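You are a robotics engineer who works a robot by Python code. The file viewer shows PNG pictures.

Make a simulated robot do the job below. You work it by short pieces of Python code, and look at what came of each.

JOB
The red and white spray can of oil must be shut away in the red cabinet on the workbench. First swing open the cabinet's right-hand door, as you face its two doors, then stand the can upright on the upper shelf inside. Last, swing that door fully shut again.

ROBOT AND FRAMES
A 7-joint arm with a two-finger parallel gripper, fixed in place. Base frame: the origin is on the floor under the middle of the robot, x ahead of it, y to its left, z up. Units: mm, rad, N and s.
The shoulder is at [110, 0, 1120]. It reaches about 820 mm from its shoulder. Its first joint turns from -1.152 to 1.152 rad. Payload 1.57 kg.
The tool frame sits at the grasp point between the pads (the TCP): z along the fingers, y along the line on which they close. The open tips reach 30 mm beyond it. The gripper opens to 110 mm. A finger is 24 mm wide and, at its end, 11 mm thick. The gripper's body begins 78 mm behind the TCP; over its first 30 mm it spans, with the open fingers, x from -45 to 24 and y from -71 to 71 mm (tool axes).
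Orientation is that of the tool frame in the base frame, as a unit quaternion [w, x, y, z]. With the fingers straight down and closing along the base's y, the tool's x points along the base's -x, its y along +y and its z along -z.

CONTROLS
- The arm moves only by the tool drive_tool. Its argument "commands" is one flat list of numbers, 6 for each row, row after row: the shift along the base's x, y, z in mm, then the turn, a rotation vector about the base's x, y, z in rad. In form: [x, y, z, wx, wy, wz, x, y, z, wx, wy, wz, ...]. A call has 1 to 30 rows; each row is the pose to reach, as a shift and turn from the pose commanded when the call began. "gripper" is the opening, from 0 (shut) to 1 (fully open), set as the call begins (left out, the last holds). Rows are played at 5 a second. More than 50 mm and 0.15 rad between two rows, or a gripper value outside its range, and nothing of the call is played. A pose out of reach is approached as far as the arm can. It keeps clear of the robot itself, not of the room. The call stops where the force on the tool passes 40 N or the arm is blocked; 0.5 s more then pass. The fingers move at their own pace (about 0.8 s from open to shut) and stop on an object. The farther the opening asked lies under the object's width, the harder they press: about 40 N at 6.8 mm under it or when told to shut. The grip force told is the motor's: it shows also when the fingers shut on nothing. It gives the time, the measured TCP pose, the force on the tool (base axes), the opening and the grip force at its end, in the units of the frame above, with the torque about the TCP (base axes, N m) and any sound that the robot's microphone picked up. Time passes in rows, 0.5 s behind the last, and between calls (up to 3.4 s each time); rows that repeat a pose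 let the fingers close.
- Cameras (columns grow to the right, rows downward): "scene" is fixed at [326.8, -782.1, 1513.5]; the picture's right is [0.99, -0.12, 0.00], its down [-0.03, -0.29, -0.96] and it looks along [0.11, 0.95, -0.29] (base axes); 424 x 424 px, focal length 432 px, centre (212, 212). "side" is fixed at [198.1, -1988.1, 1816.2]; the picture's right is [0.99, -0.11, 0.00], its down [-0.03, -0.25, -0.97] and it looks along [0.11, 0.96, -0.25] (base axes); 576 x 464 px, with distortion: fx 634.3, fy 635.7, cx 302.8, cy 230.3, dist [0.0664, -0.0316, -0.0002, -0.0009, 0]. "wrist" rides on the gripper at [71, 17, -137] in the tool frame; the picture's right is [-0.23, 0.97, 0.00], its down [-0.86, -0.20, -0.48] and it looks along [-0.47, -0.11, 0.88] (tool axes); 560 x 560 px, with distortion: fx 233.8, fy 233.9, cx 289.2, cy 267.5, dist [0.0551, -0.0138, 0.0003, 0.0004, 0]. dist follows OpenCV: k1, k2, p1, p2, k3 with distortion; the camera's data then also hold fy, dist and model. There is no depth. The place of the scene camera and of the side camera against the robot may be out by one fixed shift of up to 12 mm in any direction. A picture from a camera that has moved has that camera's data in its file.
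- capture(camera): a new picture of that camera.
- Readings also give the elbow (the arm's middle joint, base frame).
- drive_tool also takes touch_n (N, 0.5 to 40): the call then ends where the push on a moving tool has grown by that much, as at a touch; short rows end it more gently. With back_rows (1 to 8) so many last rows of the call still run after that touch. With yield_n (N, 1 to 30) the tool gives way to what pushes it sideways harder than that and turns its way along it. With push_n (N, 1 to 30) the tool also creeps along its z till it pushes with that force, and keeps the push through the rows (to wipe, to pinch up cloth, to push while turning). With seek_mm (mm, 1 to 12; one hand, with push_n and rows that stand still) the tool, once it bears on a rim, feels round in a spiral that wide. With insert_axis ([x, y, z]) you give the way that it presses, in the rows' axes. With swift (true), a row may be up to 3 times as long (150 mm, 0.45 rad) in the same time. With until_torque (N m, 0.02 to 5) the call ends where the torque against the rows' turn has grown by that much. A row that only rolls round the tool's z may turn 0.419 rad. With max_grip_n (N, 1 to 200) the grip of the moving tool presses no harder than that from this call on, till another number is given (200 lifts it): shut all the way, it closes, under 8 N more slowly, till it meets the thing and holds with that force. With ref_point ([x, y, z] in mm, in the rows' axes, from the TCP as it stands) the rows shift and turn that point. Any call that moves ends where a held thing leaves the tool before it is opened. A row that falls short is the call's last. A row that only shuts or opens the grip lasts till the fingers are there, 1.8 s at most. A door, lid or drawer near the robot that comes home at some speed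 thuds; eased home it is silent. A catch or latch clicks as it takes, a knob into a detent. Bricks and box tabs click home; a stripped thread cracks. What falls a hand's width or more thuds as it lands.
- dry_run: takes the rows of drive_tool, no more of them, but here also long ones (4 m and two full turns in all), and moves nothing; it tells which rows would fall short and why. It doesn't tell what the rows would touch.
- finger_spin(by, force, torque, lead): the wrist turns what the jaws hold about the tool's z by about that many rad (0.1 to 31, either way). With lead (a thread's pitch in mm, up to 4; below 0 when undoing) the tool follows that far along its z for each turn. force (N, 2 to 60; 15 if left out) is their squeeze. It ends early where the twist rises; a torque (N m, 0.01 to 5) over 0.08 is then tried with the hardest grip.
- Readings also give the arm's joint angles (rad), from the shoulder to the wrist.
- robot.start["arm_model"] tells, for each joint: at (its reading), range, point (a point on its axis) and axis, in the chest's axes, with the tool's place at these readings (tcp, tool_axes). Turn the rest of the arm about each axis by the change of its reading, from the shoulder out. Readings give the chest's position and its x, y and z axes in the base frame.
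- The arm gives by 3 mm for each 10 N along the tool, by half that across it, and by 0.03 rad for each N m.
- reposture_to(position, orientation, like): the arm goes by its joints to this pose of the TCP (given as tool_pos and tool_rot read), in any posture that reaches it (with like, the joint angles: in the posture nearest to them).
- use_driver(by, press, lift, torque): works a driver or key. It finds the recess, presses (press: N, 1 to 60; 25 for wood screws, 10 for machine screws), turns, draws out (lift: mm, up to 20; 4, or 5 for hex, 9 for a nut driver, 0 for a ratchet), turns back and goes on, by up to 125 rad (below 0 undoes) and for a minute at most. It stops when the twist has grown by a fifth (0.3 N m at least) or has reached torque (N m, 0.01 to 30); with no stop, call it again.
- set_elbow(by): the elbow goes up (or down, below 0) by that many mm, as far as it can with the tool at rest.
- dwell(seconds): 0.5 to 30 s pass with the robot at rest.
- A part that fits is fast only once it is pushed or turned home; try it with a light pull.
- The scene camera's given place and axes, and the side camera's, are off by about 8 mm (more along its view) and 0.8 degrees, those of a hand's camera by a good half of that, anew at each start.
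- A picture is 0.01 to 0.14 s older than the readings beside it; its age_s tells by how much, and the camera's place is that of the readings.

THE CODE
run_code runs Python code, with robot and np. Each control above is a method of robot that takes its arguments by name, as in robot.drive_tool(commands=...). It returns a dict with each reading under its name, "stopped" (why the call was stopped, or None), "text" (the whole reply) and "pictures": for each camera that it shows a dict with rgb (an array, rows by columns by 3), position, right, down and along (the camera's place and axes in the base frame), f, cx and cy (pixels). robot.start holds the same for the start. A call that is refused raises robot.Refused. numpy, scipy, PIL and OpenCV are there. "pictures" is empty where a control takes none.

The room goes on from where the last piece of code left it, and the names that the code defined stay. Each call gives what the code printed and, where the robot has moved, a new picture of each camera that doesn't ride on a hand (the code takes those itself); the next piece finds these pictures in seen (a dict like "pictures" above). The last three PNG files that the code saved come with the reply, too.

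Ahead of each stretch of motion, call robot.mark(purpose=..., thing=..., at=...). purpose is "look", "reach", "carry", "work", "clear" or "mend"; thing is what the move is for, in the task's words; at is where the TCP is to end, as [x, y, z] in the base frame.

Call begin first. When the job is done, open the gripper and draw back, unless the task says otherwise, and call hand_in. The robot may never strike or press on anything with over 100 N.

Request:
begin()

```text
The code runs in /workdir/runs/start0.
clock: 0.0
tool_pos: [357.3, 11.9, 1325.4]
tool_rot: [0.0, 0.0, 1.0, 0.0]
force: [0.0, 0.1, -0.2]
ft_torque: [0.01, -0.01, 0.03]
width: 110.1
grasp_force: 0.1
joint angles: [-0.206, -0.019, 0.033, 1.257, 0.0, 1.904, 0.239]
elbow: [131.0, 6.0, 1455.1]
chest position: [110.2, -0.3, 1120.2]
chest axes: [[1.0, 0.0, 0.0], [0.0, 1.0, 0.0], [0.0, 0.0, 1.0]]
at 0 s; pictures: scene, side
```

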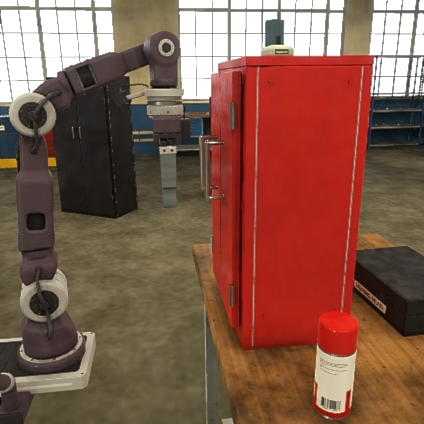

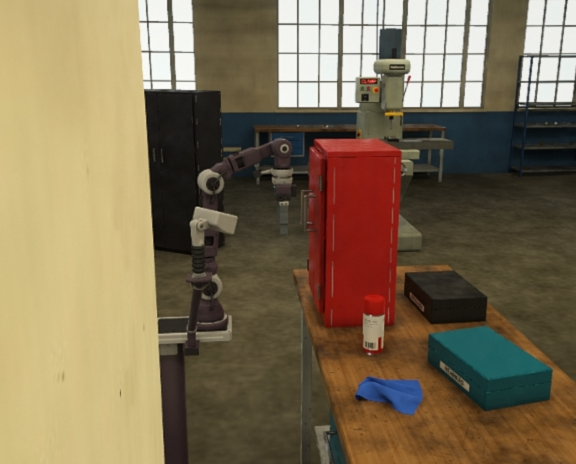

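```python
from PIL import Image
import cv2, json
print(robot.start.keys())
print(robot.start['text'])
print(robot.start['arm_model'])
P0=robot.start['pictures']
for k,v in P0.items():
    print(k,{a:b for a,b in v.items() if a!='rgb'})
w=robot.capture(camera='wrist')
print(w['text'])
W0=w['pictures']['wrist']
print({a:b for a,b in W0.items() if a!='rgb'})
def save(im,name,s=2,box=None):
    if isinstance(im,dict): im=im['rgb']
    I=Image.fromarray(np.asarray(im).astype(np.uint8))
    if box: I=I.crop(box)
    I=I.resize((int(I.width*s),int(I.height*s)),Image.BICUBIC); I.save(name)
save(W0,'w0.png',2)
save(P0['scene'],'s0.png',2.5)
save(P0['side'],'d0.png',4,(250,110,560,420))
```

```text
dict_keys(['stopped', 'text', 'clock', 'tool_pos', 'tool_rot', 'force', 'ft_torque', 'width', 'grasp_force', 'joint angles', 'elbow', 'chest position', 'chest axes', 'pictures', 'arm_model'])
clock: 0.0
tool_pos: [357.3, 11.9, 1325.4]
tool_rot: [0.0, 0.0, 1.0, 0.0]
force: [0.0, 0.1, -0.2]
ft_torque: [0.01, -0.01, 0.03]
width: 110.1
grasp_force: 0.1
joint angles: [-0.206, -0.019, 0.033, 1.257, 0.0, 1.904, 0.239]
elbow: [131.0, 6.0, 1455.1]
chest position: [110.2, -0.3, 1120.2]
chest axes: [[1.0, 0.0, 0.0], [0.0, 1.0, 0.0], [0.0, 0.0, 1.0]]
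{'at': [-0.20612, -0.0199, 0.03246, 1.25751, 0.0007, 1.90398, 0.23859], 'range': [[-1.11701, 1.11701], [-1.46608, 2.05949], [-2.56563, 2.56563], [0.03491, 2.56563], [-2.86234, 2.86234], [-2.00713, 2.00713], [-3.00197, 3.00197]], 'point': [[0.0, 0.0, -114.0], [0.0, 0.0, 0.0], [-2.0, -0.4, 100.9], [19.6, 5.0, 336.9], [82.6, 20.3, 387.8], [245.7, 12.3, 442.0], [245.7, 12.3, 378.0]], 'axis': [[0.0, 0.0, -1.0], [-0.2046, 0.9788, 0.0], [-0.0195, -0.0041, 0.9998], [-0.2362, 0.9717, -0.0006], [0.9182, 0.2234, 0.3271], [-0.2364, 0.9717, 0.0], [0.0001, 0.0, -1.0]], 'slides': [False, False, False, False, False, False, False], 'tcp': [245.7, 12.3, 205.0], 'tool_axes': [[-1.0, -0.0001, -0.0001], [-0.0001, 1.0, 0.0], [0.0001, 0.0, -1.0]]}
scene {'position': array([ 326.8, -782.1, 1513.5]), 'right': array([ 0.9931, -0.1172,  0.    ]), 'down': array([-0.0338, -0.2862, -0.9576]), 'along': array([ 0.1122,  0.951 , -0.2882]), 'f': 431.9, 'cx': 212.0, 'cy': 212.0, 'age_s': 0.017}
wrist {'position': array([ 284.4,   29.2, 1461.9]), 'right': array([2.272e-01, 9.739e-01, 4.000e-04]), 'down': array([ 0.8554, -0.1997,  0.478 ]), 'along': array([ 0.4656, -0.1082, -0.8783]), 'f': 233.8, 'cx': 289.2, 'cy': 267.5, 'fy': 233.9, 'dist': array([ 0.0551, -0.0138,  0.0003,  0.0004,  0.    ]), 'model': 'radial', 'age_s': 0.032}
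side {'position': array([  198.1, -1988.1,  1816.2]), 'right': array([ 0.9941, -0.1086,  0.    ]), 'down': array([-0.0273, -0.25  , -0.9679]), 'along': array([ 0.1051,  0.9621, -0.2515]), 'f': 634.3, 'cx': 302.8, 'cy': 230.3, 'fy': 635.7, 'dist': array([ 0.0664, -0.0316, -0.0002, -0.0009,  0.    ]), 'model': 'radial', 'age_s': 0.049}
taken
{'position': array([ 284.4,   29.2, 1461.9]), 'right': array([2.272e-01, 9.739e-01, 4.000e-04]), 'down': array([ 0.8554, -0.1997,  0.478 ]), 'along': array([ 0.4656, -0.1082, -0.8783]), 'f': 233.8, 'cx': 289.2, 'cy': 267.5, 'fy': 233.9, 'dist': array([ 0.0551, -0.0138,  0.0003,  0.0004,  0.    ]), 'model': 'radial', 'age_s': 0.032}
at 0 s; pictures: w0.png, s0.png, d0.png
```

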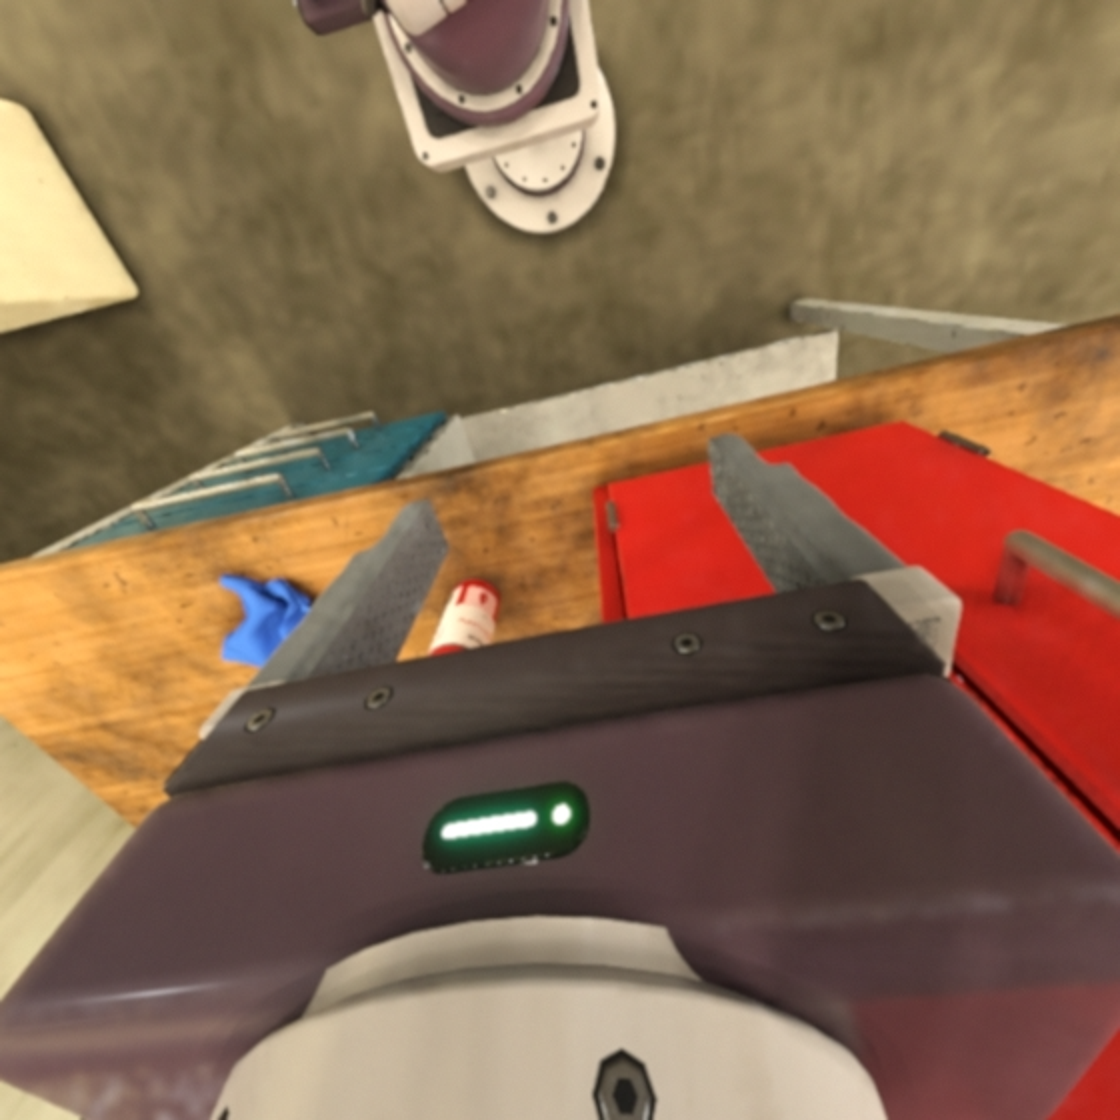

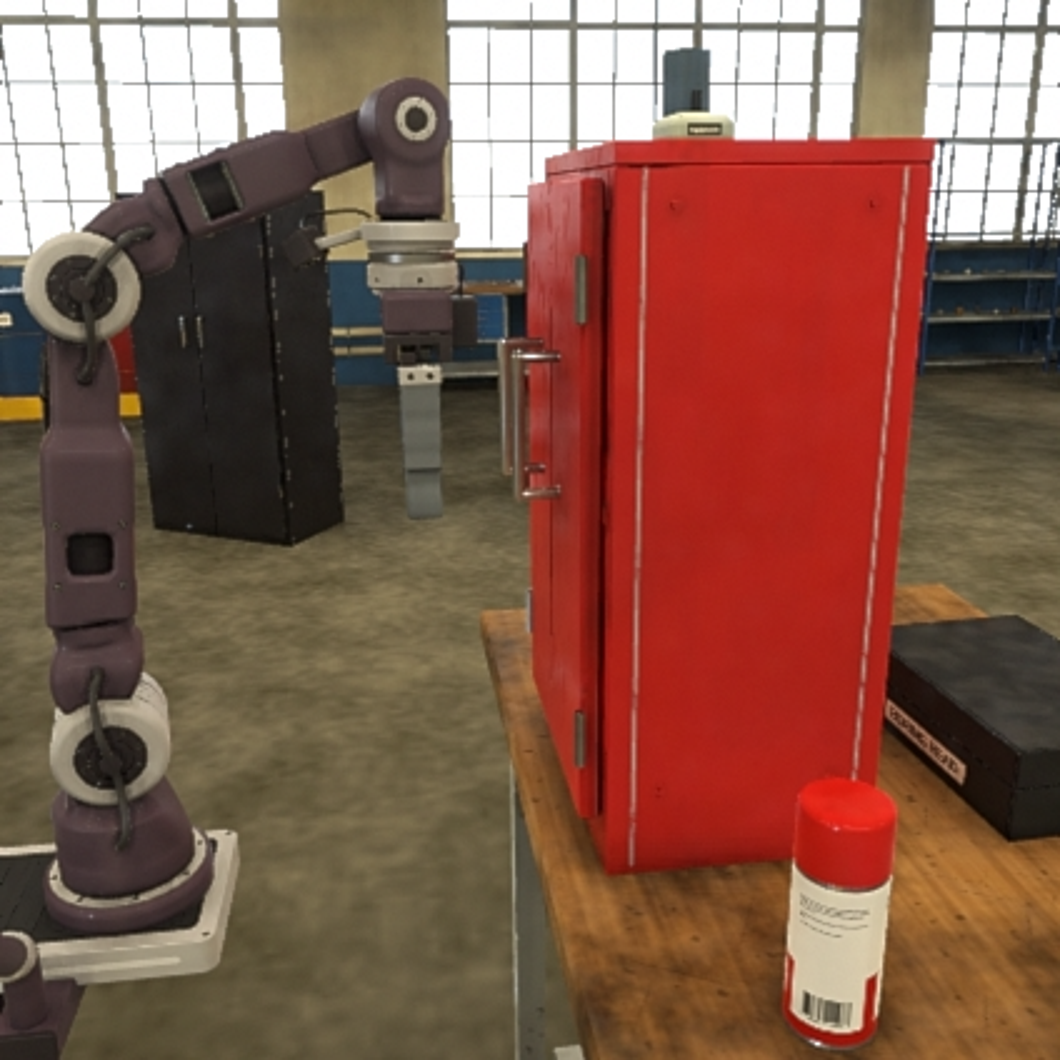

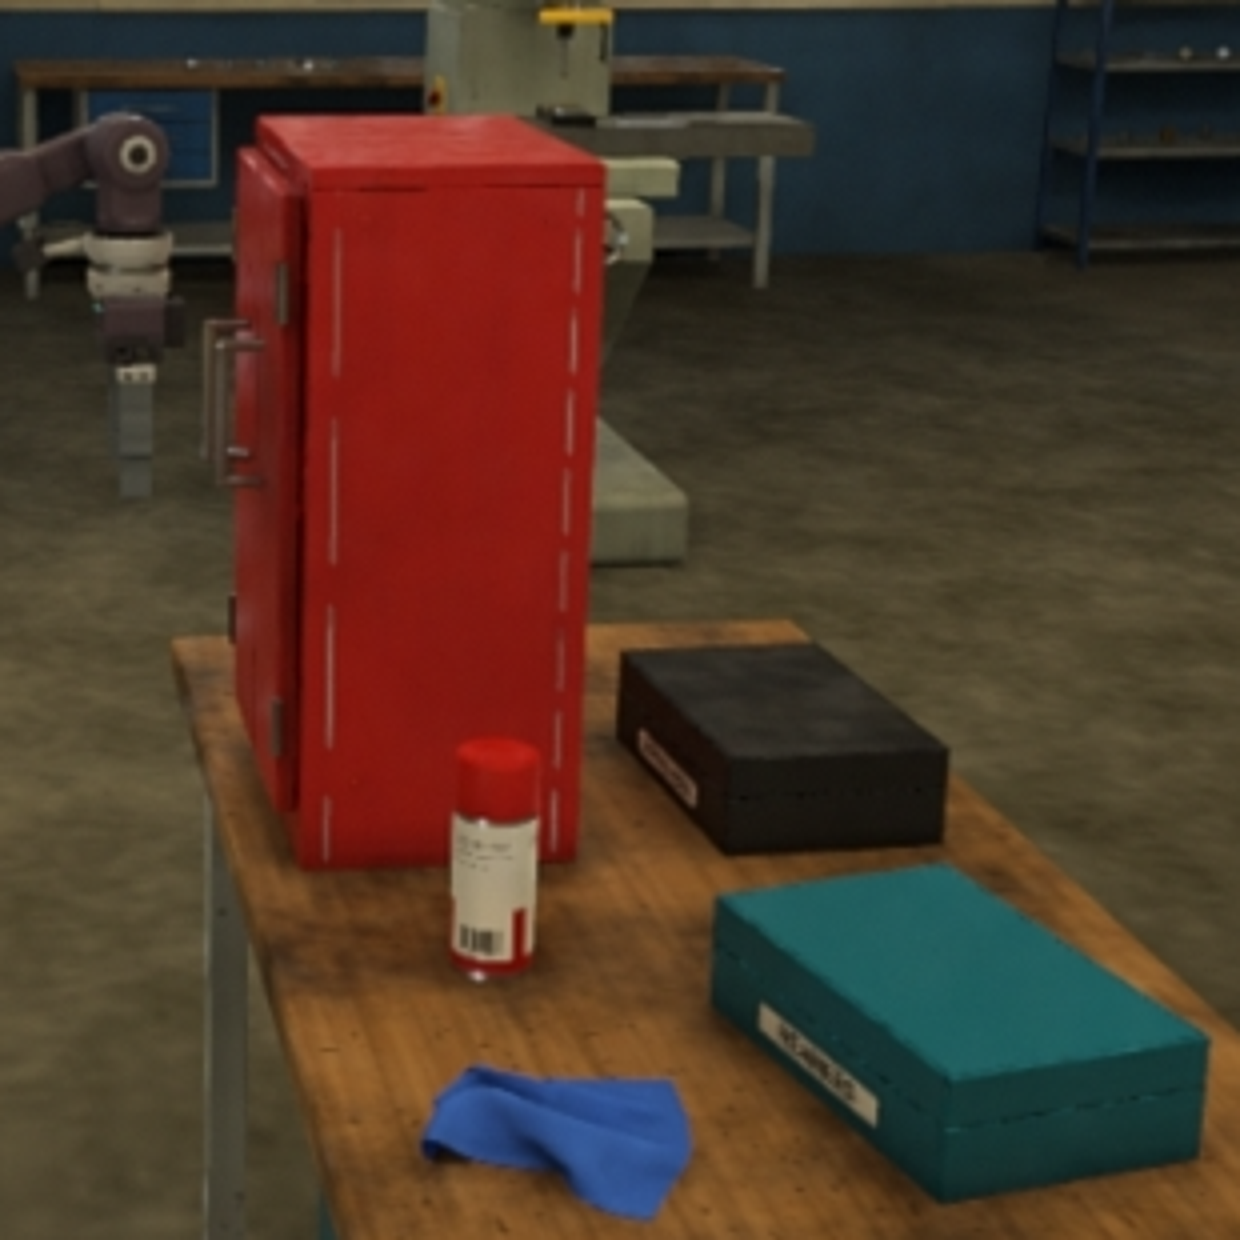

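```python
from scipy.spatial.transform import Rotation as Rot
from scipy.optimize import least_squares
np.set_printoptions(precision=1,suppress=True)
def Kd(c):
    K=np.array([[c['f'],0,c['cx']],[0,c.get('fy',c['f']),c['cy']],[0,0,1.]])
    return K,np.array(c.get('dist',np.zeros(5)),float)
def Rc(c): return np.array([c['right'],c['down'],c['along']],float)
def ray(c,uv):
    K,d=Kd(c)
    p=cv2.undistortPointsIter(np.array([[uv]],float),K,d,None,None,(3,50,1e-9))[0,0]
    v=Rc(c).T@np.array([p[0],p[1],1.]); return np.array(c['position'],float),v/np.linalg.norm(v)
def proj(c,X):
    K,d=Kd(c); X=np.atleast_2d(np.array(X,float))
    Y=(X-c['position'])@Rc(c).T
    return cv2.projectPoints(Y,np.zeros(3),np.zeros(3),K,d)[0][:,0]
def tri(*obs):
    A=np.zeros((3,3));b=np.zeros(3);L=[]
    for c,uv in obs:
        o,v=ray(c,uv);M=np.eye(3)-np.outer(v,v);A+=M;b+=M@o;L.append((o,M))
    X=np.linalg.solve(A,b)
    return X,[round(float(np.linalg.norm(M@(X-o))),1) for o,M in L]
def onplane(c,uv,ax,val):
    o,v=ray(c,uv);return o+v*(val-o[ax])/v[ax]
def grid(c,name,box,s,step=10,pts=None):
    from PIL import ImageDraw
    I=Image.fromarray(np.asarray(c['rgb']).astype(np.uint8)).crop(box)
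    I=I.resize((int(I.width*s),int(I.height*s)),Image.BICUBIC);D=ImageDraw.Draw(I)
    for u in range((box[0]//step+1)*step,box[2],step):
        x=(u+.5-box[0])*s;D.line([(x,0),(x,10)],fill=(0,255,255));D.text((x+2,10),str(u),fill=(0,255,255))
    for v in range((box[1]//step+1)*step,box[3],step):
        y=(v+.5-box[1])*s;D.line([(0,y),(10,y)],fill=(0,255,255));D.text((12,y-4),str(v),fill=(0,255,255))
    if pts is not None:
        for u,v in proj(c,pts):
            x=(u+.5-box[0])*s;y=(v+.5-box[1])*s;D.ellipse([x-3,y-3,x+3,y+3],outline=(0,255,0))
    I.save(name)
S0=P0['scene'];D0=P0['side']
grid(S0,'a.png',(140,50,270,230),7)
grid(D0,'b.png',(265,130,345,250),10)
grid(W0,'c.png',(280,190,560,450),4)
```

```text
at 0 s; pictures: a.png, b.png, c.png
```

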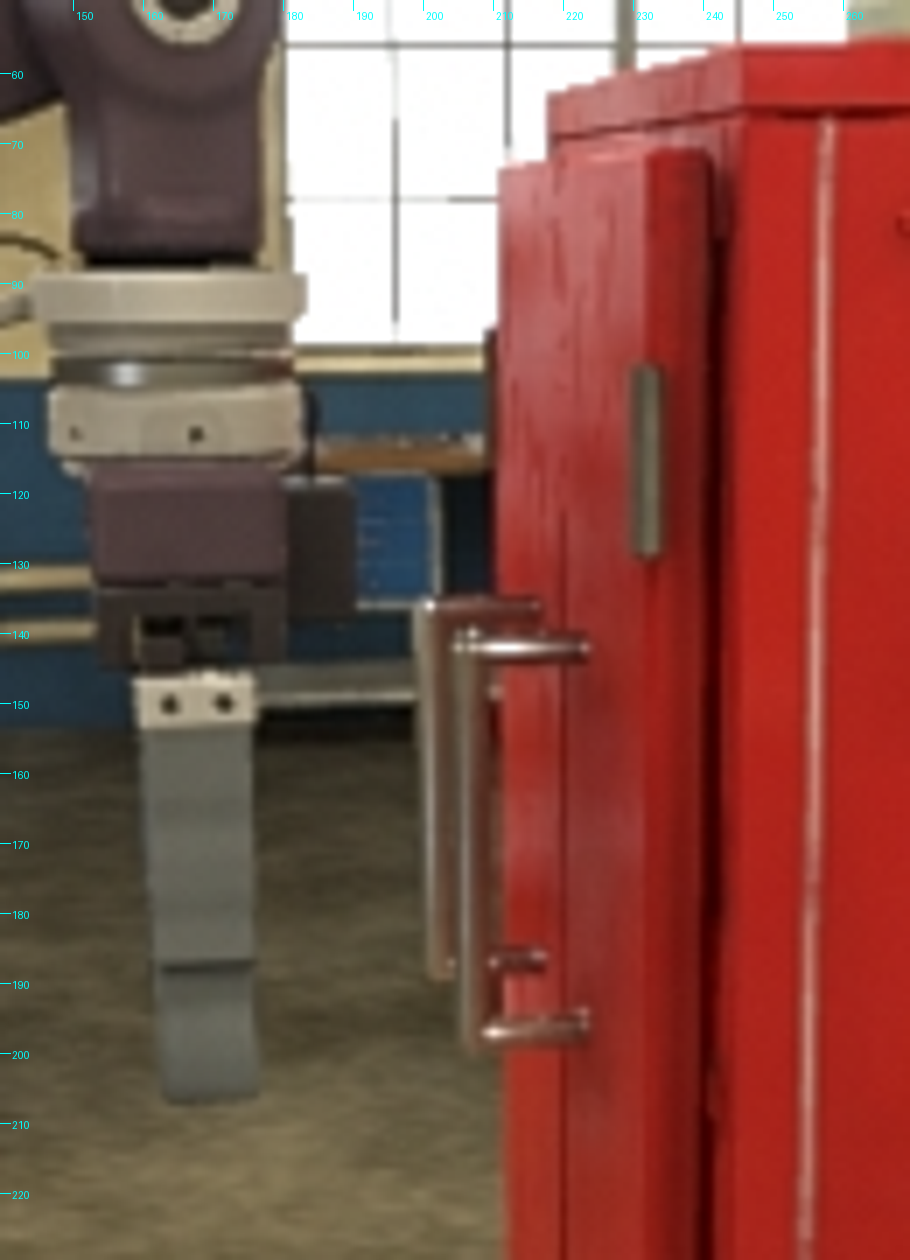

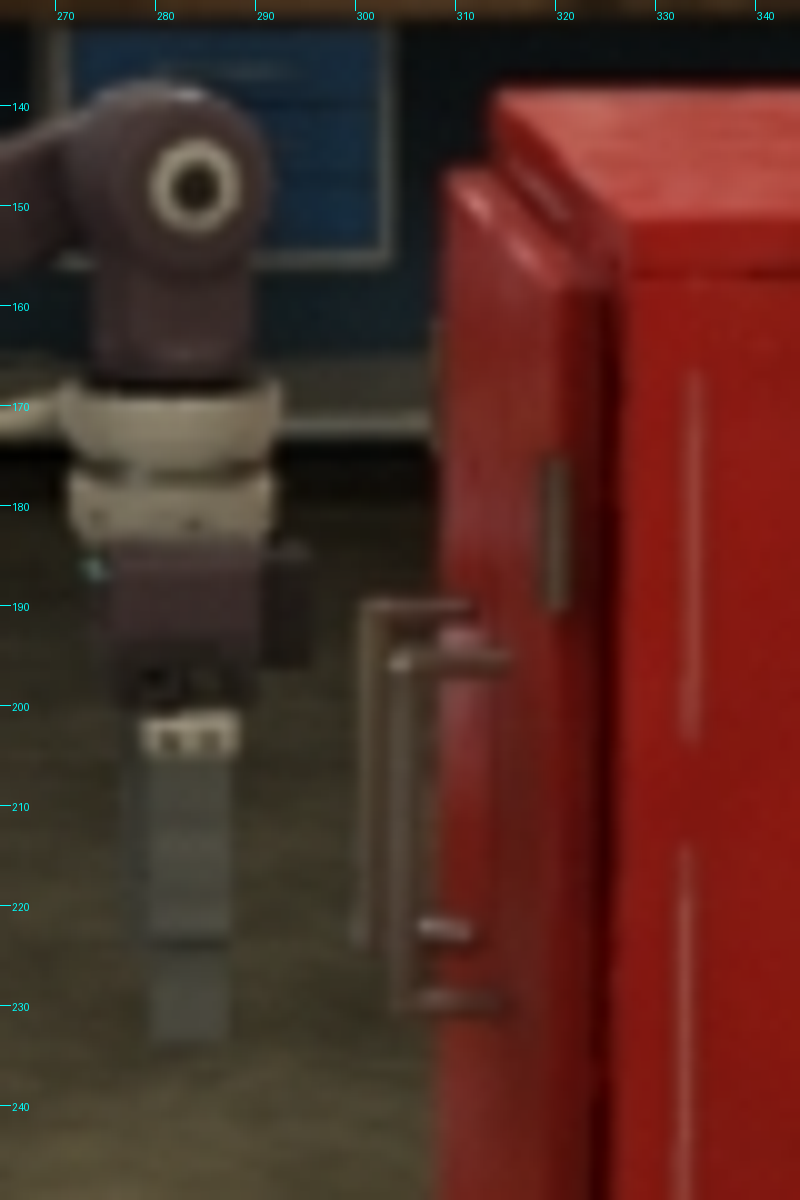

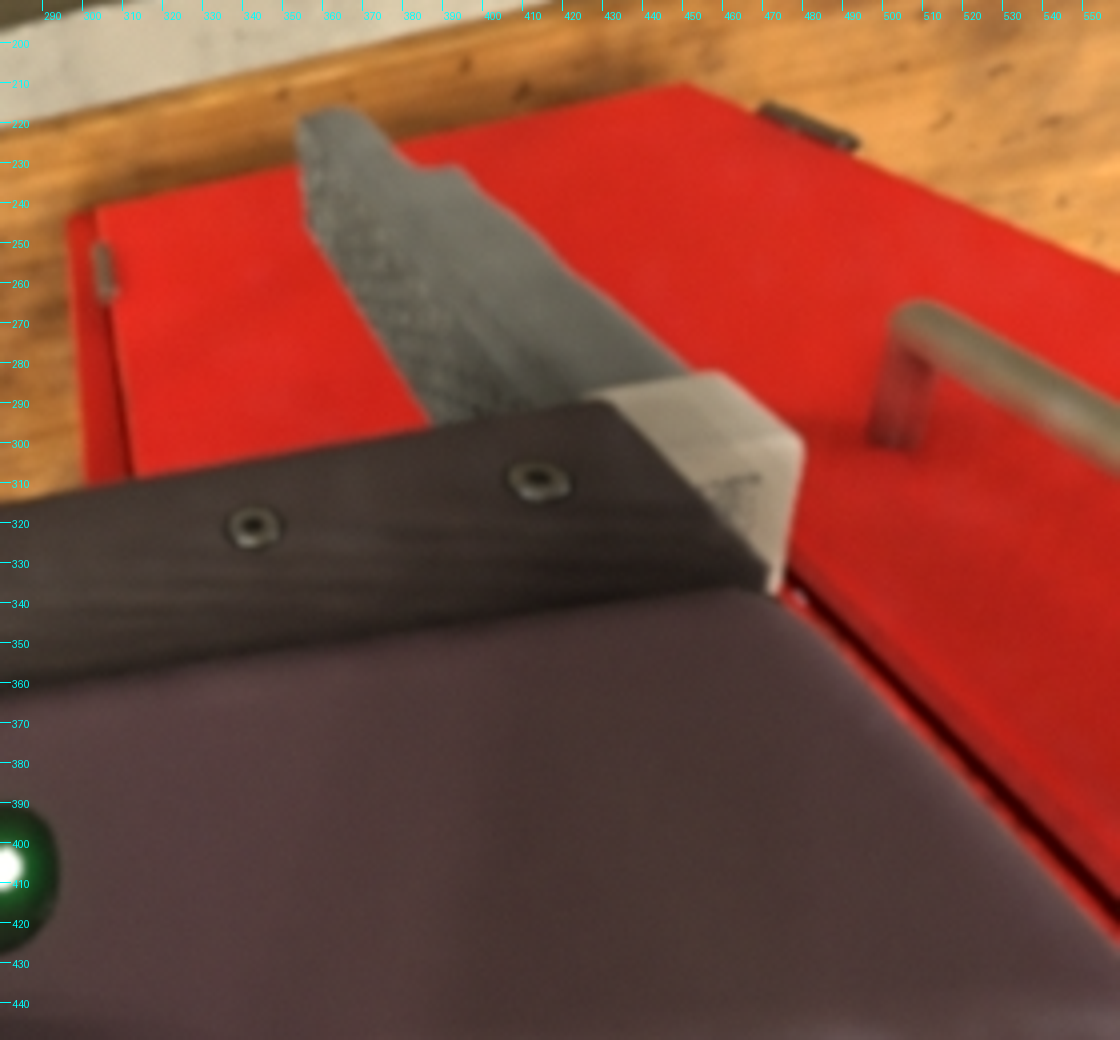

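```python
grid(S0,'a.png',(180,220,380,424),5)
grid(D0,'b.png',(280,255,420,375),8)
grid(W0,'c.png',(190,220,330,350),8)
```

```text
at 0 s; pictures: a.png, b.png, c.png
```

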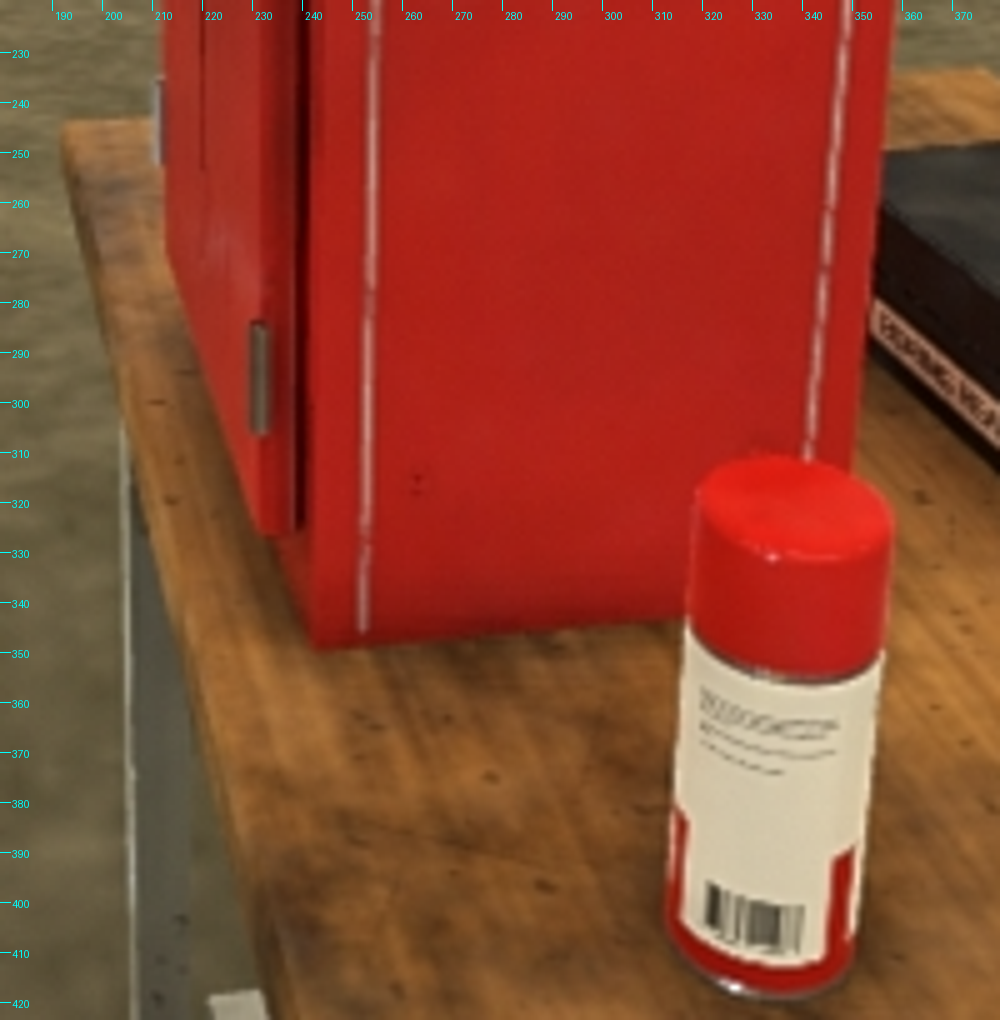

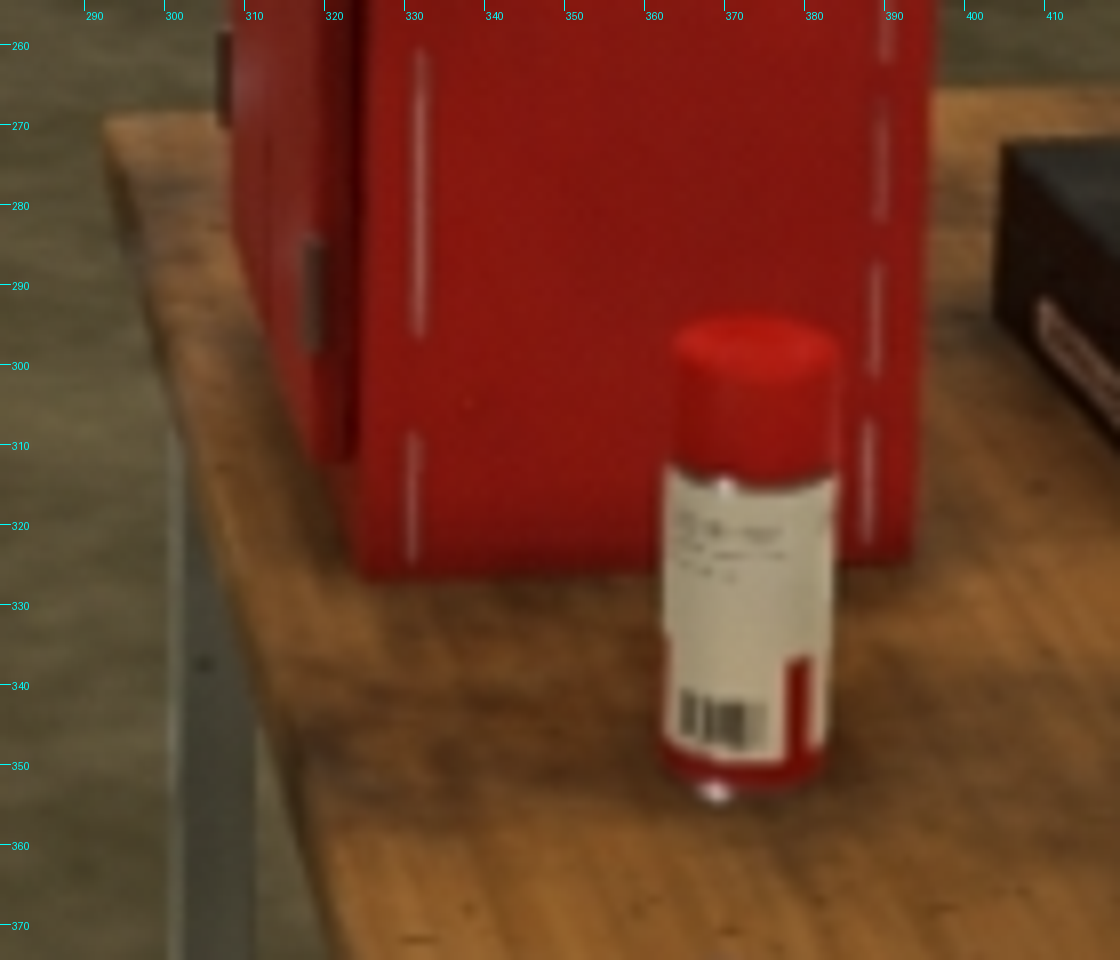

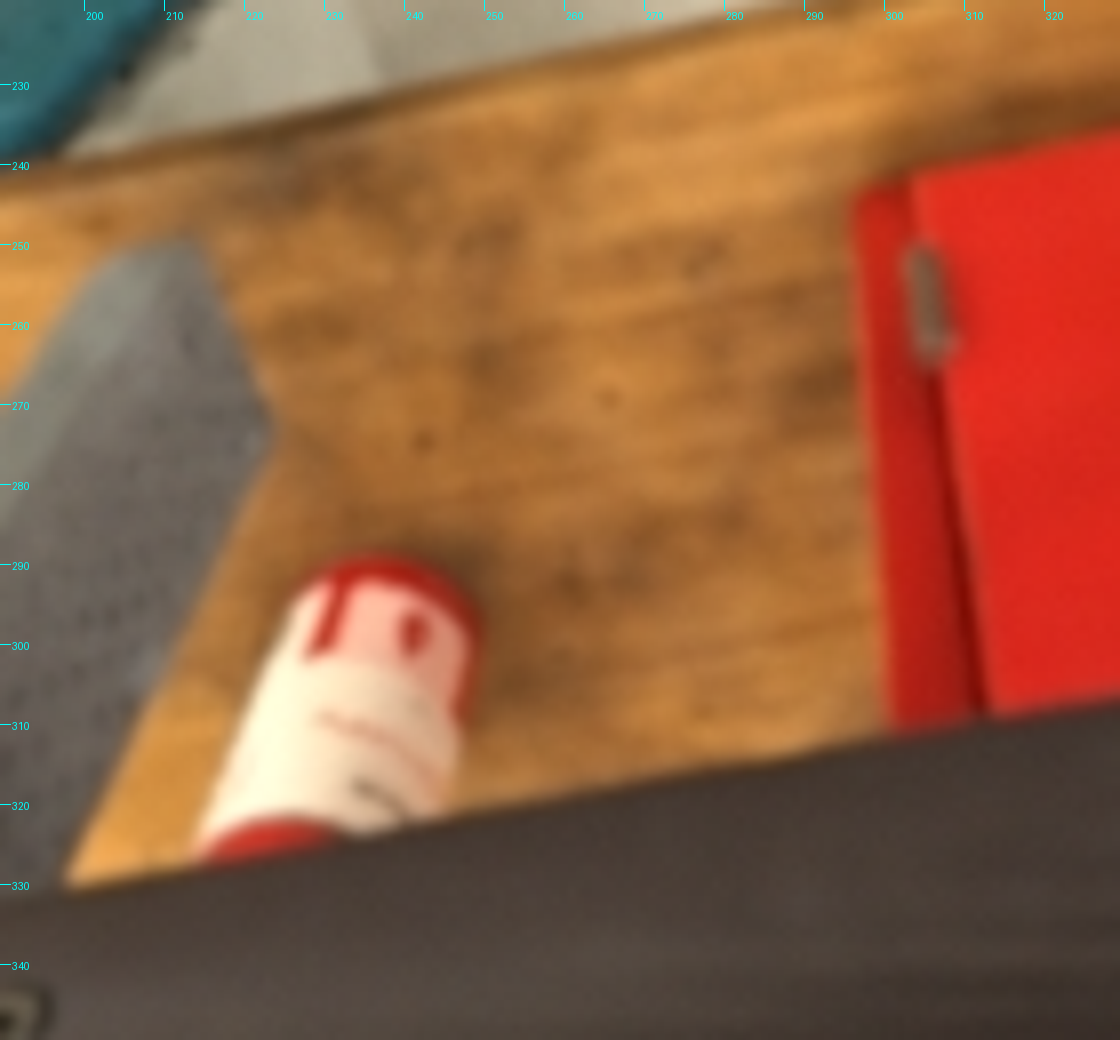

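```python
tip=[357.3,11.9-66,1295.4]
print('tip proj',proj(S0,tip),proj(D0,tip),' seen (169.3,207.3) (283.4,234.2)')
print('j6', proj(S0,[356,12-40,1562]),proj(D0,[356,12-40,1562]),' seen (165.7,47) (283.9,148)')
print('wrist tips',proj(W0,[[357.3,11.9-60,1295.4],[357.3,11.9+60,1295.4]]))
obs={
'cab FR bottom':[(S0,(242,349.5)),(D0,(324.3,327.3)),(W0,(295.8,244))],
'R hinge low bottom':[(S0,(231.5,306.5)),(D0,(318.7,298.5)),(W0,(304.5,250.5))],
'R hinge low top':[(S0,(231.5,283.5)),(D0,(318.9,284)),(W0,(306.3,263.5))],
'R hinge up top':[(S0,(231.8,101.8)),(D0,(320,175.3))],
'R hinge up bot':[(S0,(231.8,129.3)),(D0,(320,190.5))],
'L hinge low bottom':[(S0,(211,252.5)),(D0,(307.5,270.3)),(W0,(470,216))],
'L hinge low top':[(S0,(211,235)),(D0,(307.5,258.5)),(W0,(492.5,225))],
'L door bottom corner':[(S0,(213,271.5)),(D0,(308.5,284)),(W0,(450.5,209.5))],
'R door bottom corner':[(S0,(231.5,326.5)),(D0,(318.5,312)),(W0,(303.3,241.3))],
'L handle bottom':[(S0,(202.5,187.3)),(D0,(302,222.5)),(W0,(509,272))],
'L handle bottom foot':[(S0,(217,186.8)),(D0,(311,222.3)),(W0,(503,298))],
'L handle top':[(S0,(201,136.3)),(D0,(302,190.3))],
'R handle top':[(S0,(207,142)),(D0,(304.7,195.7))],
'R handle bot':[(S0,(207.5,197.5)),(D0,(304.7,229.7))],
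'R handle top foot':[(S0,(223,142)),(D0,(315,195.7))],
'cab top FR':[(S0,(245.3,55.7)),(D0,(327,151.3))],
'cab top FL':[(S0,(217.8,62.5)),(D0,(314,138.5))],
'cab top BR':[(S0,(373.3,55.8)),(D0,(400.5,150))],
'door top R':[(S0,(231.8,71)),(D0,(320,158))],
'can top':[(S0,(338.5,321)),(D0,(374,298))],
'can bottom':[(S0,(331.3,407.5)),(D0,(372.3,349)),(W0,(237.5,299.5))],
'bench corner':[(S0,(191.7,243.5)),(D0,(292.3,269))],
}
for k,v in obs.items():
    print(k,*tri(*v), tri(v[0],v[2])[0] if len(v)>2 else '')
```

```text
tip proj [[180.7 211.7]] [[286.4 235.4]]  seen (169.3,207.3) (283.4,234.2)
j6 [[175.7  51.1]] [[284.7 149.9]]  seen (165.7,47) (283.9,148)
wrist tips [[215.9 265.3]
 [367.1 232.9]]
cab FR bottom [487.9  -2.1 962.8] [7.5, 7.0, 4.4] [485.3  -3.  972.3]
R hinge low bottom [ 467.6   16.7 1057.8] [6.9, 6.1, 1.9] [ 464.    16.  1064.7]
R hinge low top [ 467.5   16.6 1110.4] [7.7, 7.0, 2.1] [ 463.3   16.  1117.8]
R hinge up top [ 462.2   -2.1 1478.2] [8.1, 8.1] 
R hinge up bot [ 463.4    2.5 1428.9] [8.1, 8.1] 
L hinge low bottom [ 460.7  295.5 1068.2] [10.2, 7.7, 5.1] [ 455.1  287.  1079.2]
L hinge low top [ 460.4  295.  1117. ] [10.7, 9.1, 4.8] [ 453.9  284.6 1129.6]
L door bottom corner [ 465.8  298.6 1011.1] [9.3, 6.5, 4.9] [ 461.   291.5 1021.1]
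R door bottom corner [ 468.1   17.  1009.5] [7.0, 6.0, 2.5] [ 464.9   16.1 1017.1]
L handle bottom [ 427.   190.6 1278.2] [7.7, 6.7, 2.1] [ 421.4  185.5 1283. ]
L handle bottom foot [ 459.8  193.8 1276.6] [6.4, 6.4, 0.1] [ 453.9  189.  1280.9]
L handle top [ 414.    80.6 1411.6] [7.5, 7.5] 
R handle top [ 416.9   11.1 1408.3] [5.8, 5.8] 
R handle bot [ 378.  -346.3 1393. ] [6.2, 6.2] 
R handle top foot [ 456.1   66.3 1398.4] [7.4, 7.4] 
cab top FR [ 483.6   -7.2 1555.1] [7.9, 7.9] 
cab top FL [ 479.9  310.2 1558.4] [10.1, 10.1] 
cab top BR [ 733.3   34.6 1554.4] [8.4, 8.4] 
door top R [ 463.8   11.8 1531. ] [8.0, 8.0] 
can top [ 628.2 -134.6 1105.9] [1.7, 1.7] 
can bottom [ 612.  -184.8  960.1] [5.8, 5.3, 1.9] [ 608.3 -184.   966.6]
bench corner [436.2 707.7 938.7] [9.9, 9.9]
at 0 s; pictures: none, as the robot has not moved
```

```python
grid(S0,'a.png',(0,20,200,220),5)
grid(S0,'b.png',(0,250,130,424),6)
grid(D0,'c.png',(160,125,310,345),5)
```

```text
at 0 s; pictures: a.png, b.png, c.png
```

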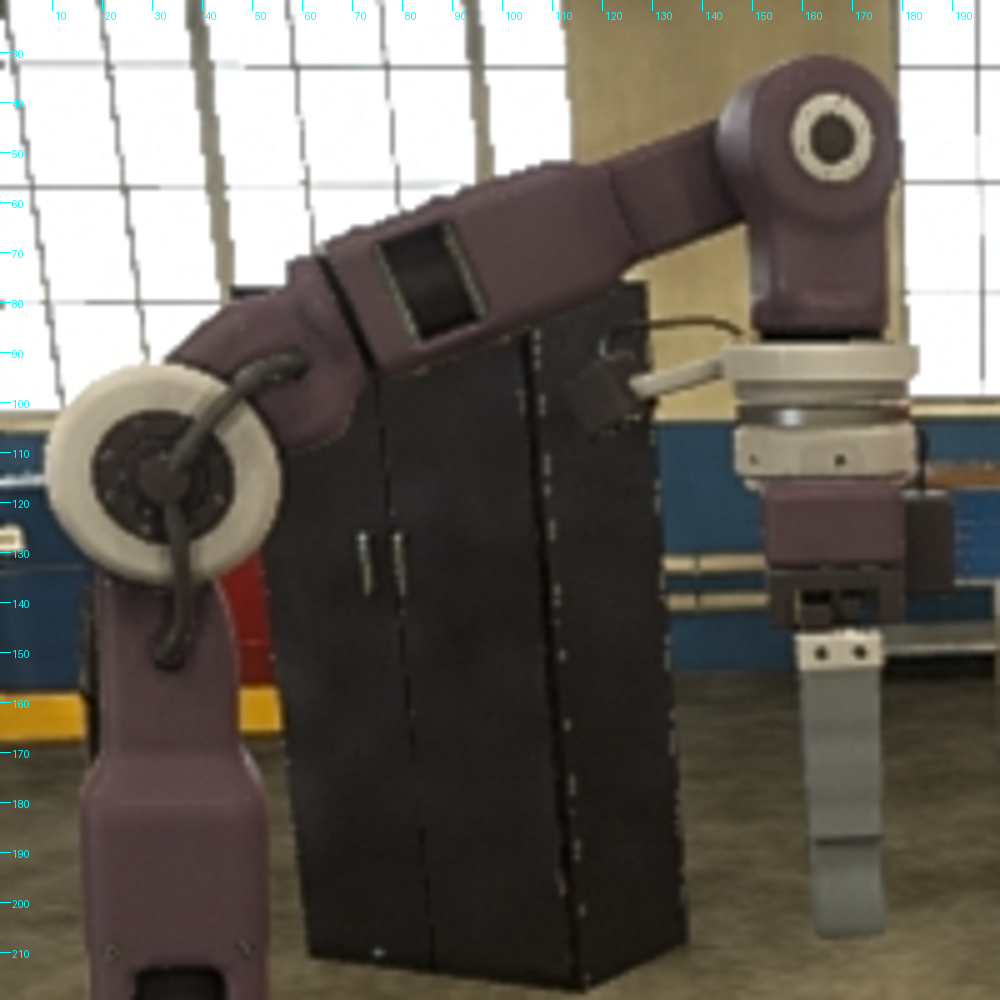

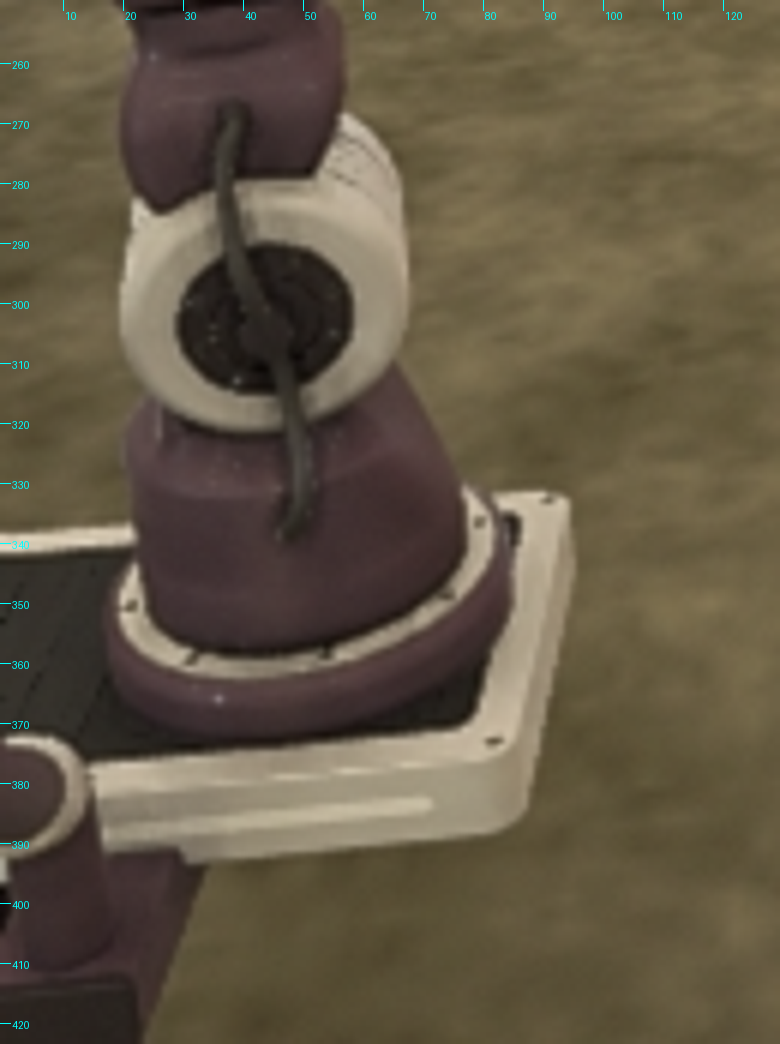

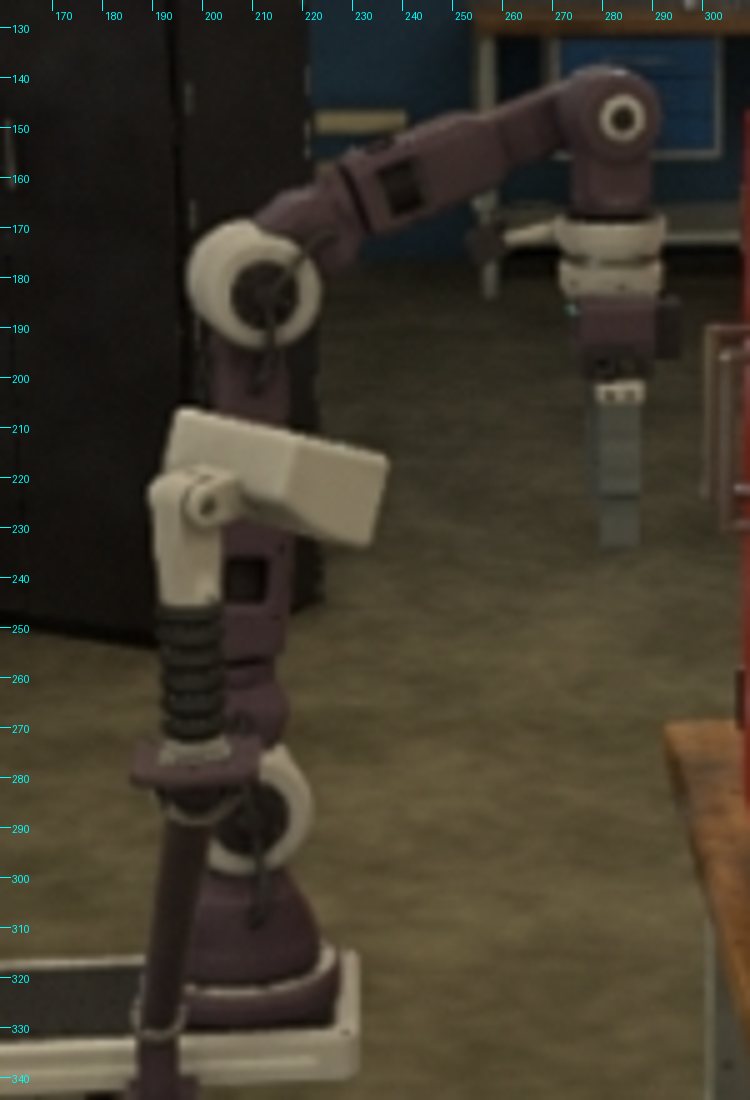

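```python
AM=robot.start['arm_model']; CH=np.array([110.2,-0.3,1120.2])
q0=np.array(AM['at']); PT=np.array(AM['point'])+CH; AX=np.array(AM['axis']); AX/=np.linalg.norm(AX,axis=1)[:,None]
RNG=np.array(AM['range']); T0=np.array(AM['tcp'])+CH; TA=np.array(AM['tool_axes']).T
def fk(q,full=False):
    R=np.eye(3);t=np.zeros(3);ps=[];ax=[];Ts=[]
    for i in range(7):
        ps.append(R@PT[i]+t);ax.append(R@AX[i])
        Ri=Rot.from_rotvec(AX[i]*(q[i]-q0[i])).as_matrix()
        t=t+R@(PT[i]-Ri@PT[i]);R=R@Ri;Ts.append((R.copy(),t.copy()))
    if full: return R@T0+t,R@TA,np.array(ps),np.array(ax),Ts
    return R@T0+t,R@TA
def corr(c,p):
    d=dict(c);R=Rot.from_rotvec(p[3:6]).as_matrix()
    d['position']=np.array(c['position'])+p[:3]
    for k in('right','down','along'): d[k]=R@np.array(c[k])
    return d
O={
'cabFRb':dict(S=(242,349.5),D=(324.3,327.3),W=(295.8,244)),
'hRlb':dict(S=(231.5,306.5),D=(318.7,298.5),W=(304.5,250.5)),
'hRlt':dict(S=(231.5,283.5),D=(318.9,284),W=(306.3,263.5)),
'hRut':dict(S=(231.8,101.8),D=(320,175.3)),
'hRub':dict(S=(231.8,129.3),D=(320,190.5)),
'hLlb':dict(S=(211,252.5),D=(307.5,270.3),W=(470,216)),
'hLlt':dict(S=(211,235),D=(307.5,258.5),W=(492.5,225)),
'dLb':dict(S=(213,271.5),D=(308.5,284),W=(450.5,209.5)),
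'dRb':dict(S=(231.5,326.5),D=(318.5,312),W=(303.3,241.3)),
'Lb':dict(S=(202.5,187.3),D=(302,222.5),W=(509,272)),
'Lbf':dict(S=(217,186.8),D=(311,222.3),W=(503,298)),
'Lt':dict(S=(201.5,136.3),D=(302,190.3)),
'Rt':dict(S=(207,142),D=(304.7,195.7)),
'Rb':dict(S=(207.5,197),D=(304.7,229.7)),
'cabFRt':dict(S=(245.3,55.7),D=(327,151.3)),
'cabFLt':dict(S=(217.8,62.5),D=(314,138.5)),
'cabBRt':dict(S=(373.3,55.8),D=(400.5,150)),
'dRt':dict(S=(231.8,71),D=(320,158)),
'cant':dict(S=(338.5,321),D=(374,298)),
'canb':dict(S=(331.3,407.5),D=(372.3,349),W=(237.5,299.5)),
'tip':dict(S=(169.3,206.8),D=(283.4,233.9)),
'j6':dict(S=(165.8,47),D=(283.9,148)),
'j4':dict(S=(32.3,114.5),D=(212.5,182.5)),
'j2':dict(S=(43.7,302.5),D=(210.3,288.3)),
}
names=list(O)
C0={'S':S0,'D':D0,'W':W0}
X0=np.array([tri(*[(C0[k],v) for k,v in O[n].items()])[0] for n in names])
off=np.array(robot.start['tool_pos'])-T0
def unpack(p):
    sh=p[18:21]
    C={'S':corr(S0,p[0:6]+np.r_[sh,0,0,0]),'D':corr(D0,p[6:12]+np.r_[sh,0,0,0]),'W':corr(W0,p[12:18])}
    return C,dict(zip(names,p[21:].reshape(-1,3)))
def res(p):
    C,X=unpack(p);r=[]
    for n in names:
        for k,uv in O[n].items(): r+=list((proj(C[k],X[n])[0]-uv)/(1.0 if k=='W' else .6))
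    r+=list(p[0:3]/6)+list(p[3:6]/.01)+list(p[6:9]/6)+list(p[9:12]/.01)+list(p[12:15]/3)+list(p[15:18]/.006)+list(p[18:21]/7)
    r+=list((X['tip']-[357.3,-52,1295.4])/[1,4,1.5])
    for n,i,d in(('j6',5,40),('j4',3,55),('j2',1,55)):
        v=X[n]-PT[i]-off*(i/5);a=v@AX[i];r+=list((v-a*AX[i])/2)+[(a+d)/15]
    for a,b in(('hRlb','hRlt'),('hRlb','hRut'),('hRlb','hRub'),('hLlb','hLlt'),('Lb','Lt'),('Rb','Rt'),('cabFRb','cabFRt'),('dRb','dRt'),('cant','canb')):
        r+=list((X[a]-X[b])[:2]/1.)
    for a,b in(('hRlb','hLlb'),('hRlt','hLlt'),('dLb','dRb'),('Lb','Rb'),('Lt','Rt'),('Lb','Lbf'),('cabFRt','cabFLt'),('cabFRt','cabBRt'),('canb','cabFRb')):
        r.append((X[a]-X[b])[2]/1.)
    u=X['hLlb']-X['hRlb'];u[2]=0;u/=np.linalg.norm(u);n=np.array([u[1],-u[0],0])
    r+=[(X['Lb']-X['Rb'])@n,(X['cabFLt']-X['cabFRt'])@n,(X['cabBRt']-X['cabFRt'])@u,(X['Lb']+X['Rb']-X['hLlb']-X['hRlb'])@u,(X['cabFLt']+X['cabFRt']-X['hLlb']-X['hRlb'])@u,(X['Lb']-X['Lbf'])@u]
    return np.array(r)
sol=least_squares(res,np.r_[np.zeros(21),X0.ravel()],x_scale='jac',loss='soft_l1',f_scale=2)
C,X=unpack(sol.x)
print(sol.cost,np.abs(sol.fun).max())
with np.printoptions(precision=3): print(sol.x[:21])
for n in names: print(n,X[n])
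pS=sol.x[0:6]+np.r_[sol.x[18:21],0,0,0]; pD=sol.x[6:12]+np.r_[sol.x[18:21],0,0,0]
print(robot.dry_run(commands=[0,0,0,0,-0.7,0, 60,100,0,0,-0.9,0]))
```

```text
20.695129944682066 1.4861220243515505
[ 4.107 -4.619 -1.9   -0.005  0.011 -0.015  0.314  1.125  0.8   -0.002
 -0.004 -0.     1.462  0.627  2.274 -0.001 -0.005  0.002  6.262 -4.568
 -1.476]
cabFRb [501.8  -2.2 950.5]
hRlb [ 481.    15.3 1047.7]
hRlt [ 481.2   15.6 1100. ]
hRut [ 481.1   15.3 1469.4]
hRub [ 481.2   15.3 1419.5]
hLlb [ 478.9  313.1 1048.3]
hLlt [ 478.6  313.  1099.9]
dLb [481.6 310.  995.6]
dRb [481.9  18.  996.2]
Lb [ 445.3  209.3 1262.7]
Lbf [ 478.6  209.8 1262.6]
Lt [ 445.1  209.4 1382.9]
Rt [ 445.8  118.4 1382.7]
Rb [ 445.8  118.5 1262.5]
cabFRt [ 501.9   -2.  1548.4]
cabFLt [ 500.4  330.6 1548.8]
cabBRt [ 739.7   -0.3 1548.1]
dRt [ 481.6   18.  1523.6]
cant [ 625.  -192.3 1123.6]
canb [ 625.1 -192.4  950.5]
tip [ 357.2  -53.4 1294.7]
j6 [ 363.1  -15.9 1561.9]
j4 [ 139.9  -33.7 1457.6]
j2 [ 121.1  -48.1 1120.7]
{'stopped': None, 'text': 'every row is in reach', 'every row is in reach': '', 'pictures': {}}
at 0 s; pictures: scene, side
```

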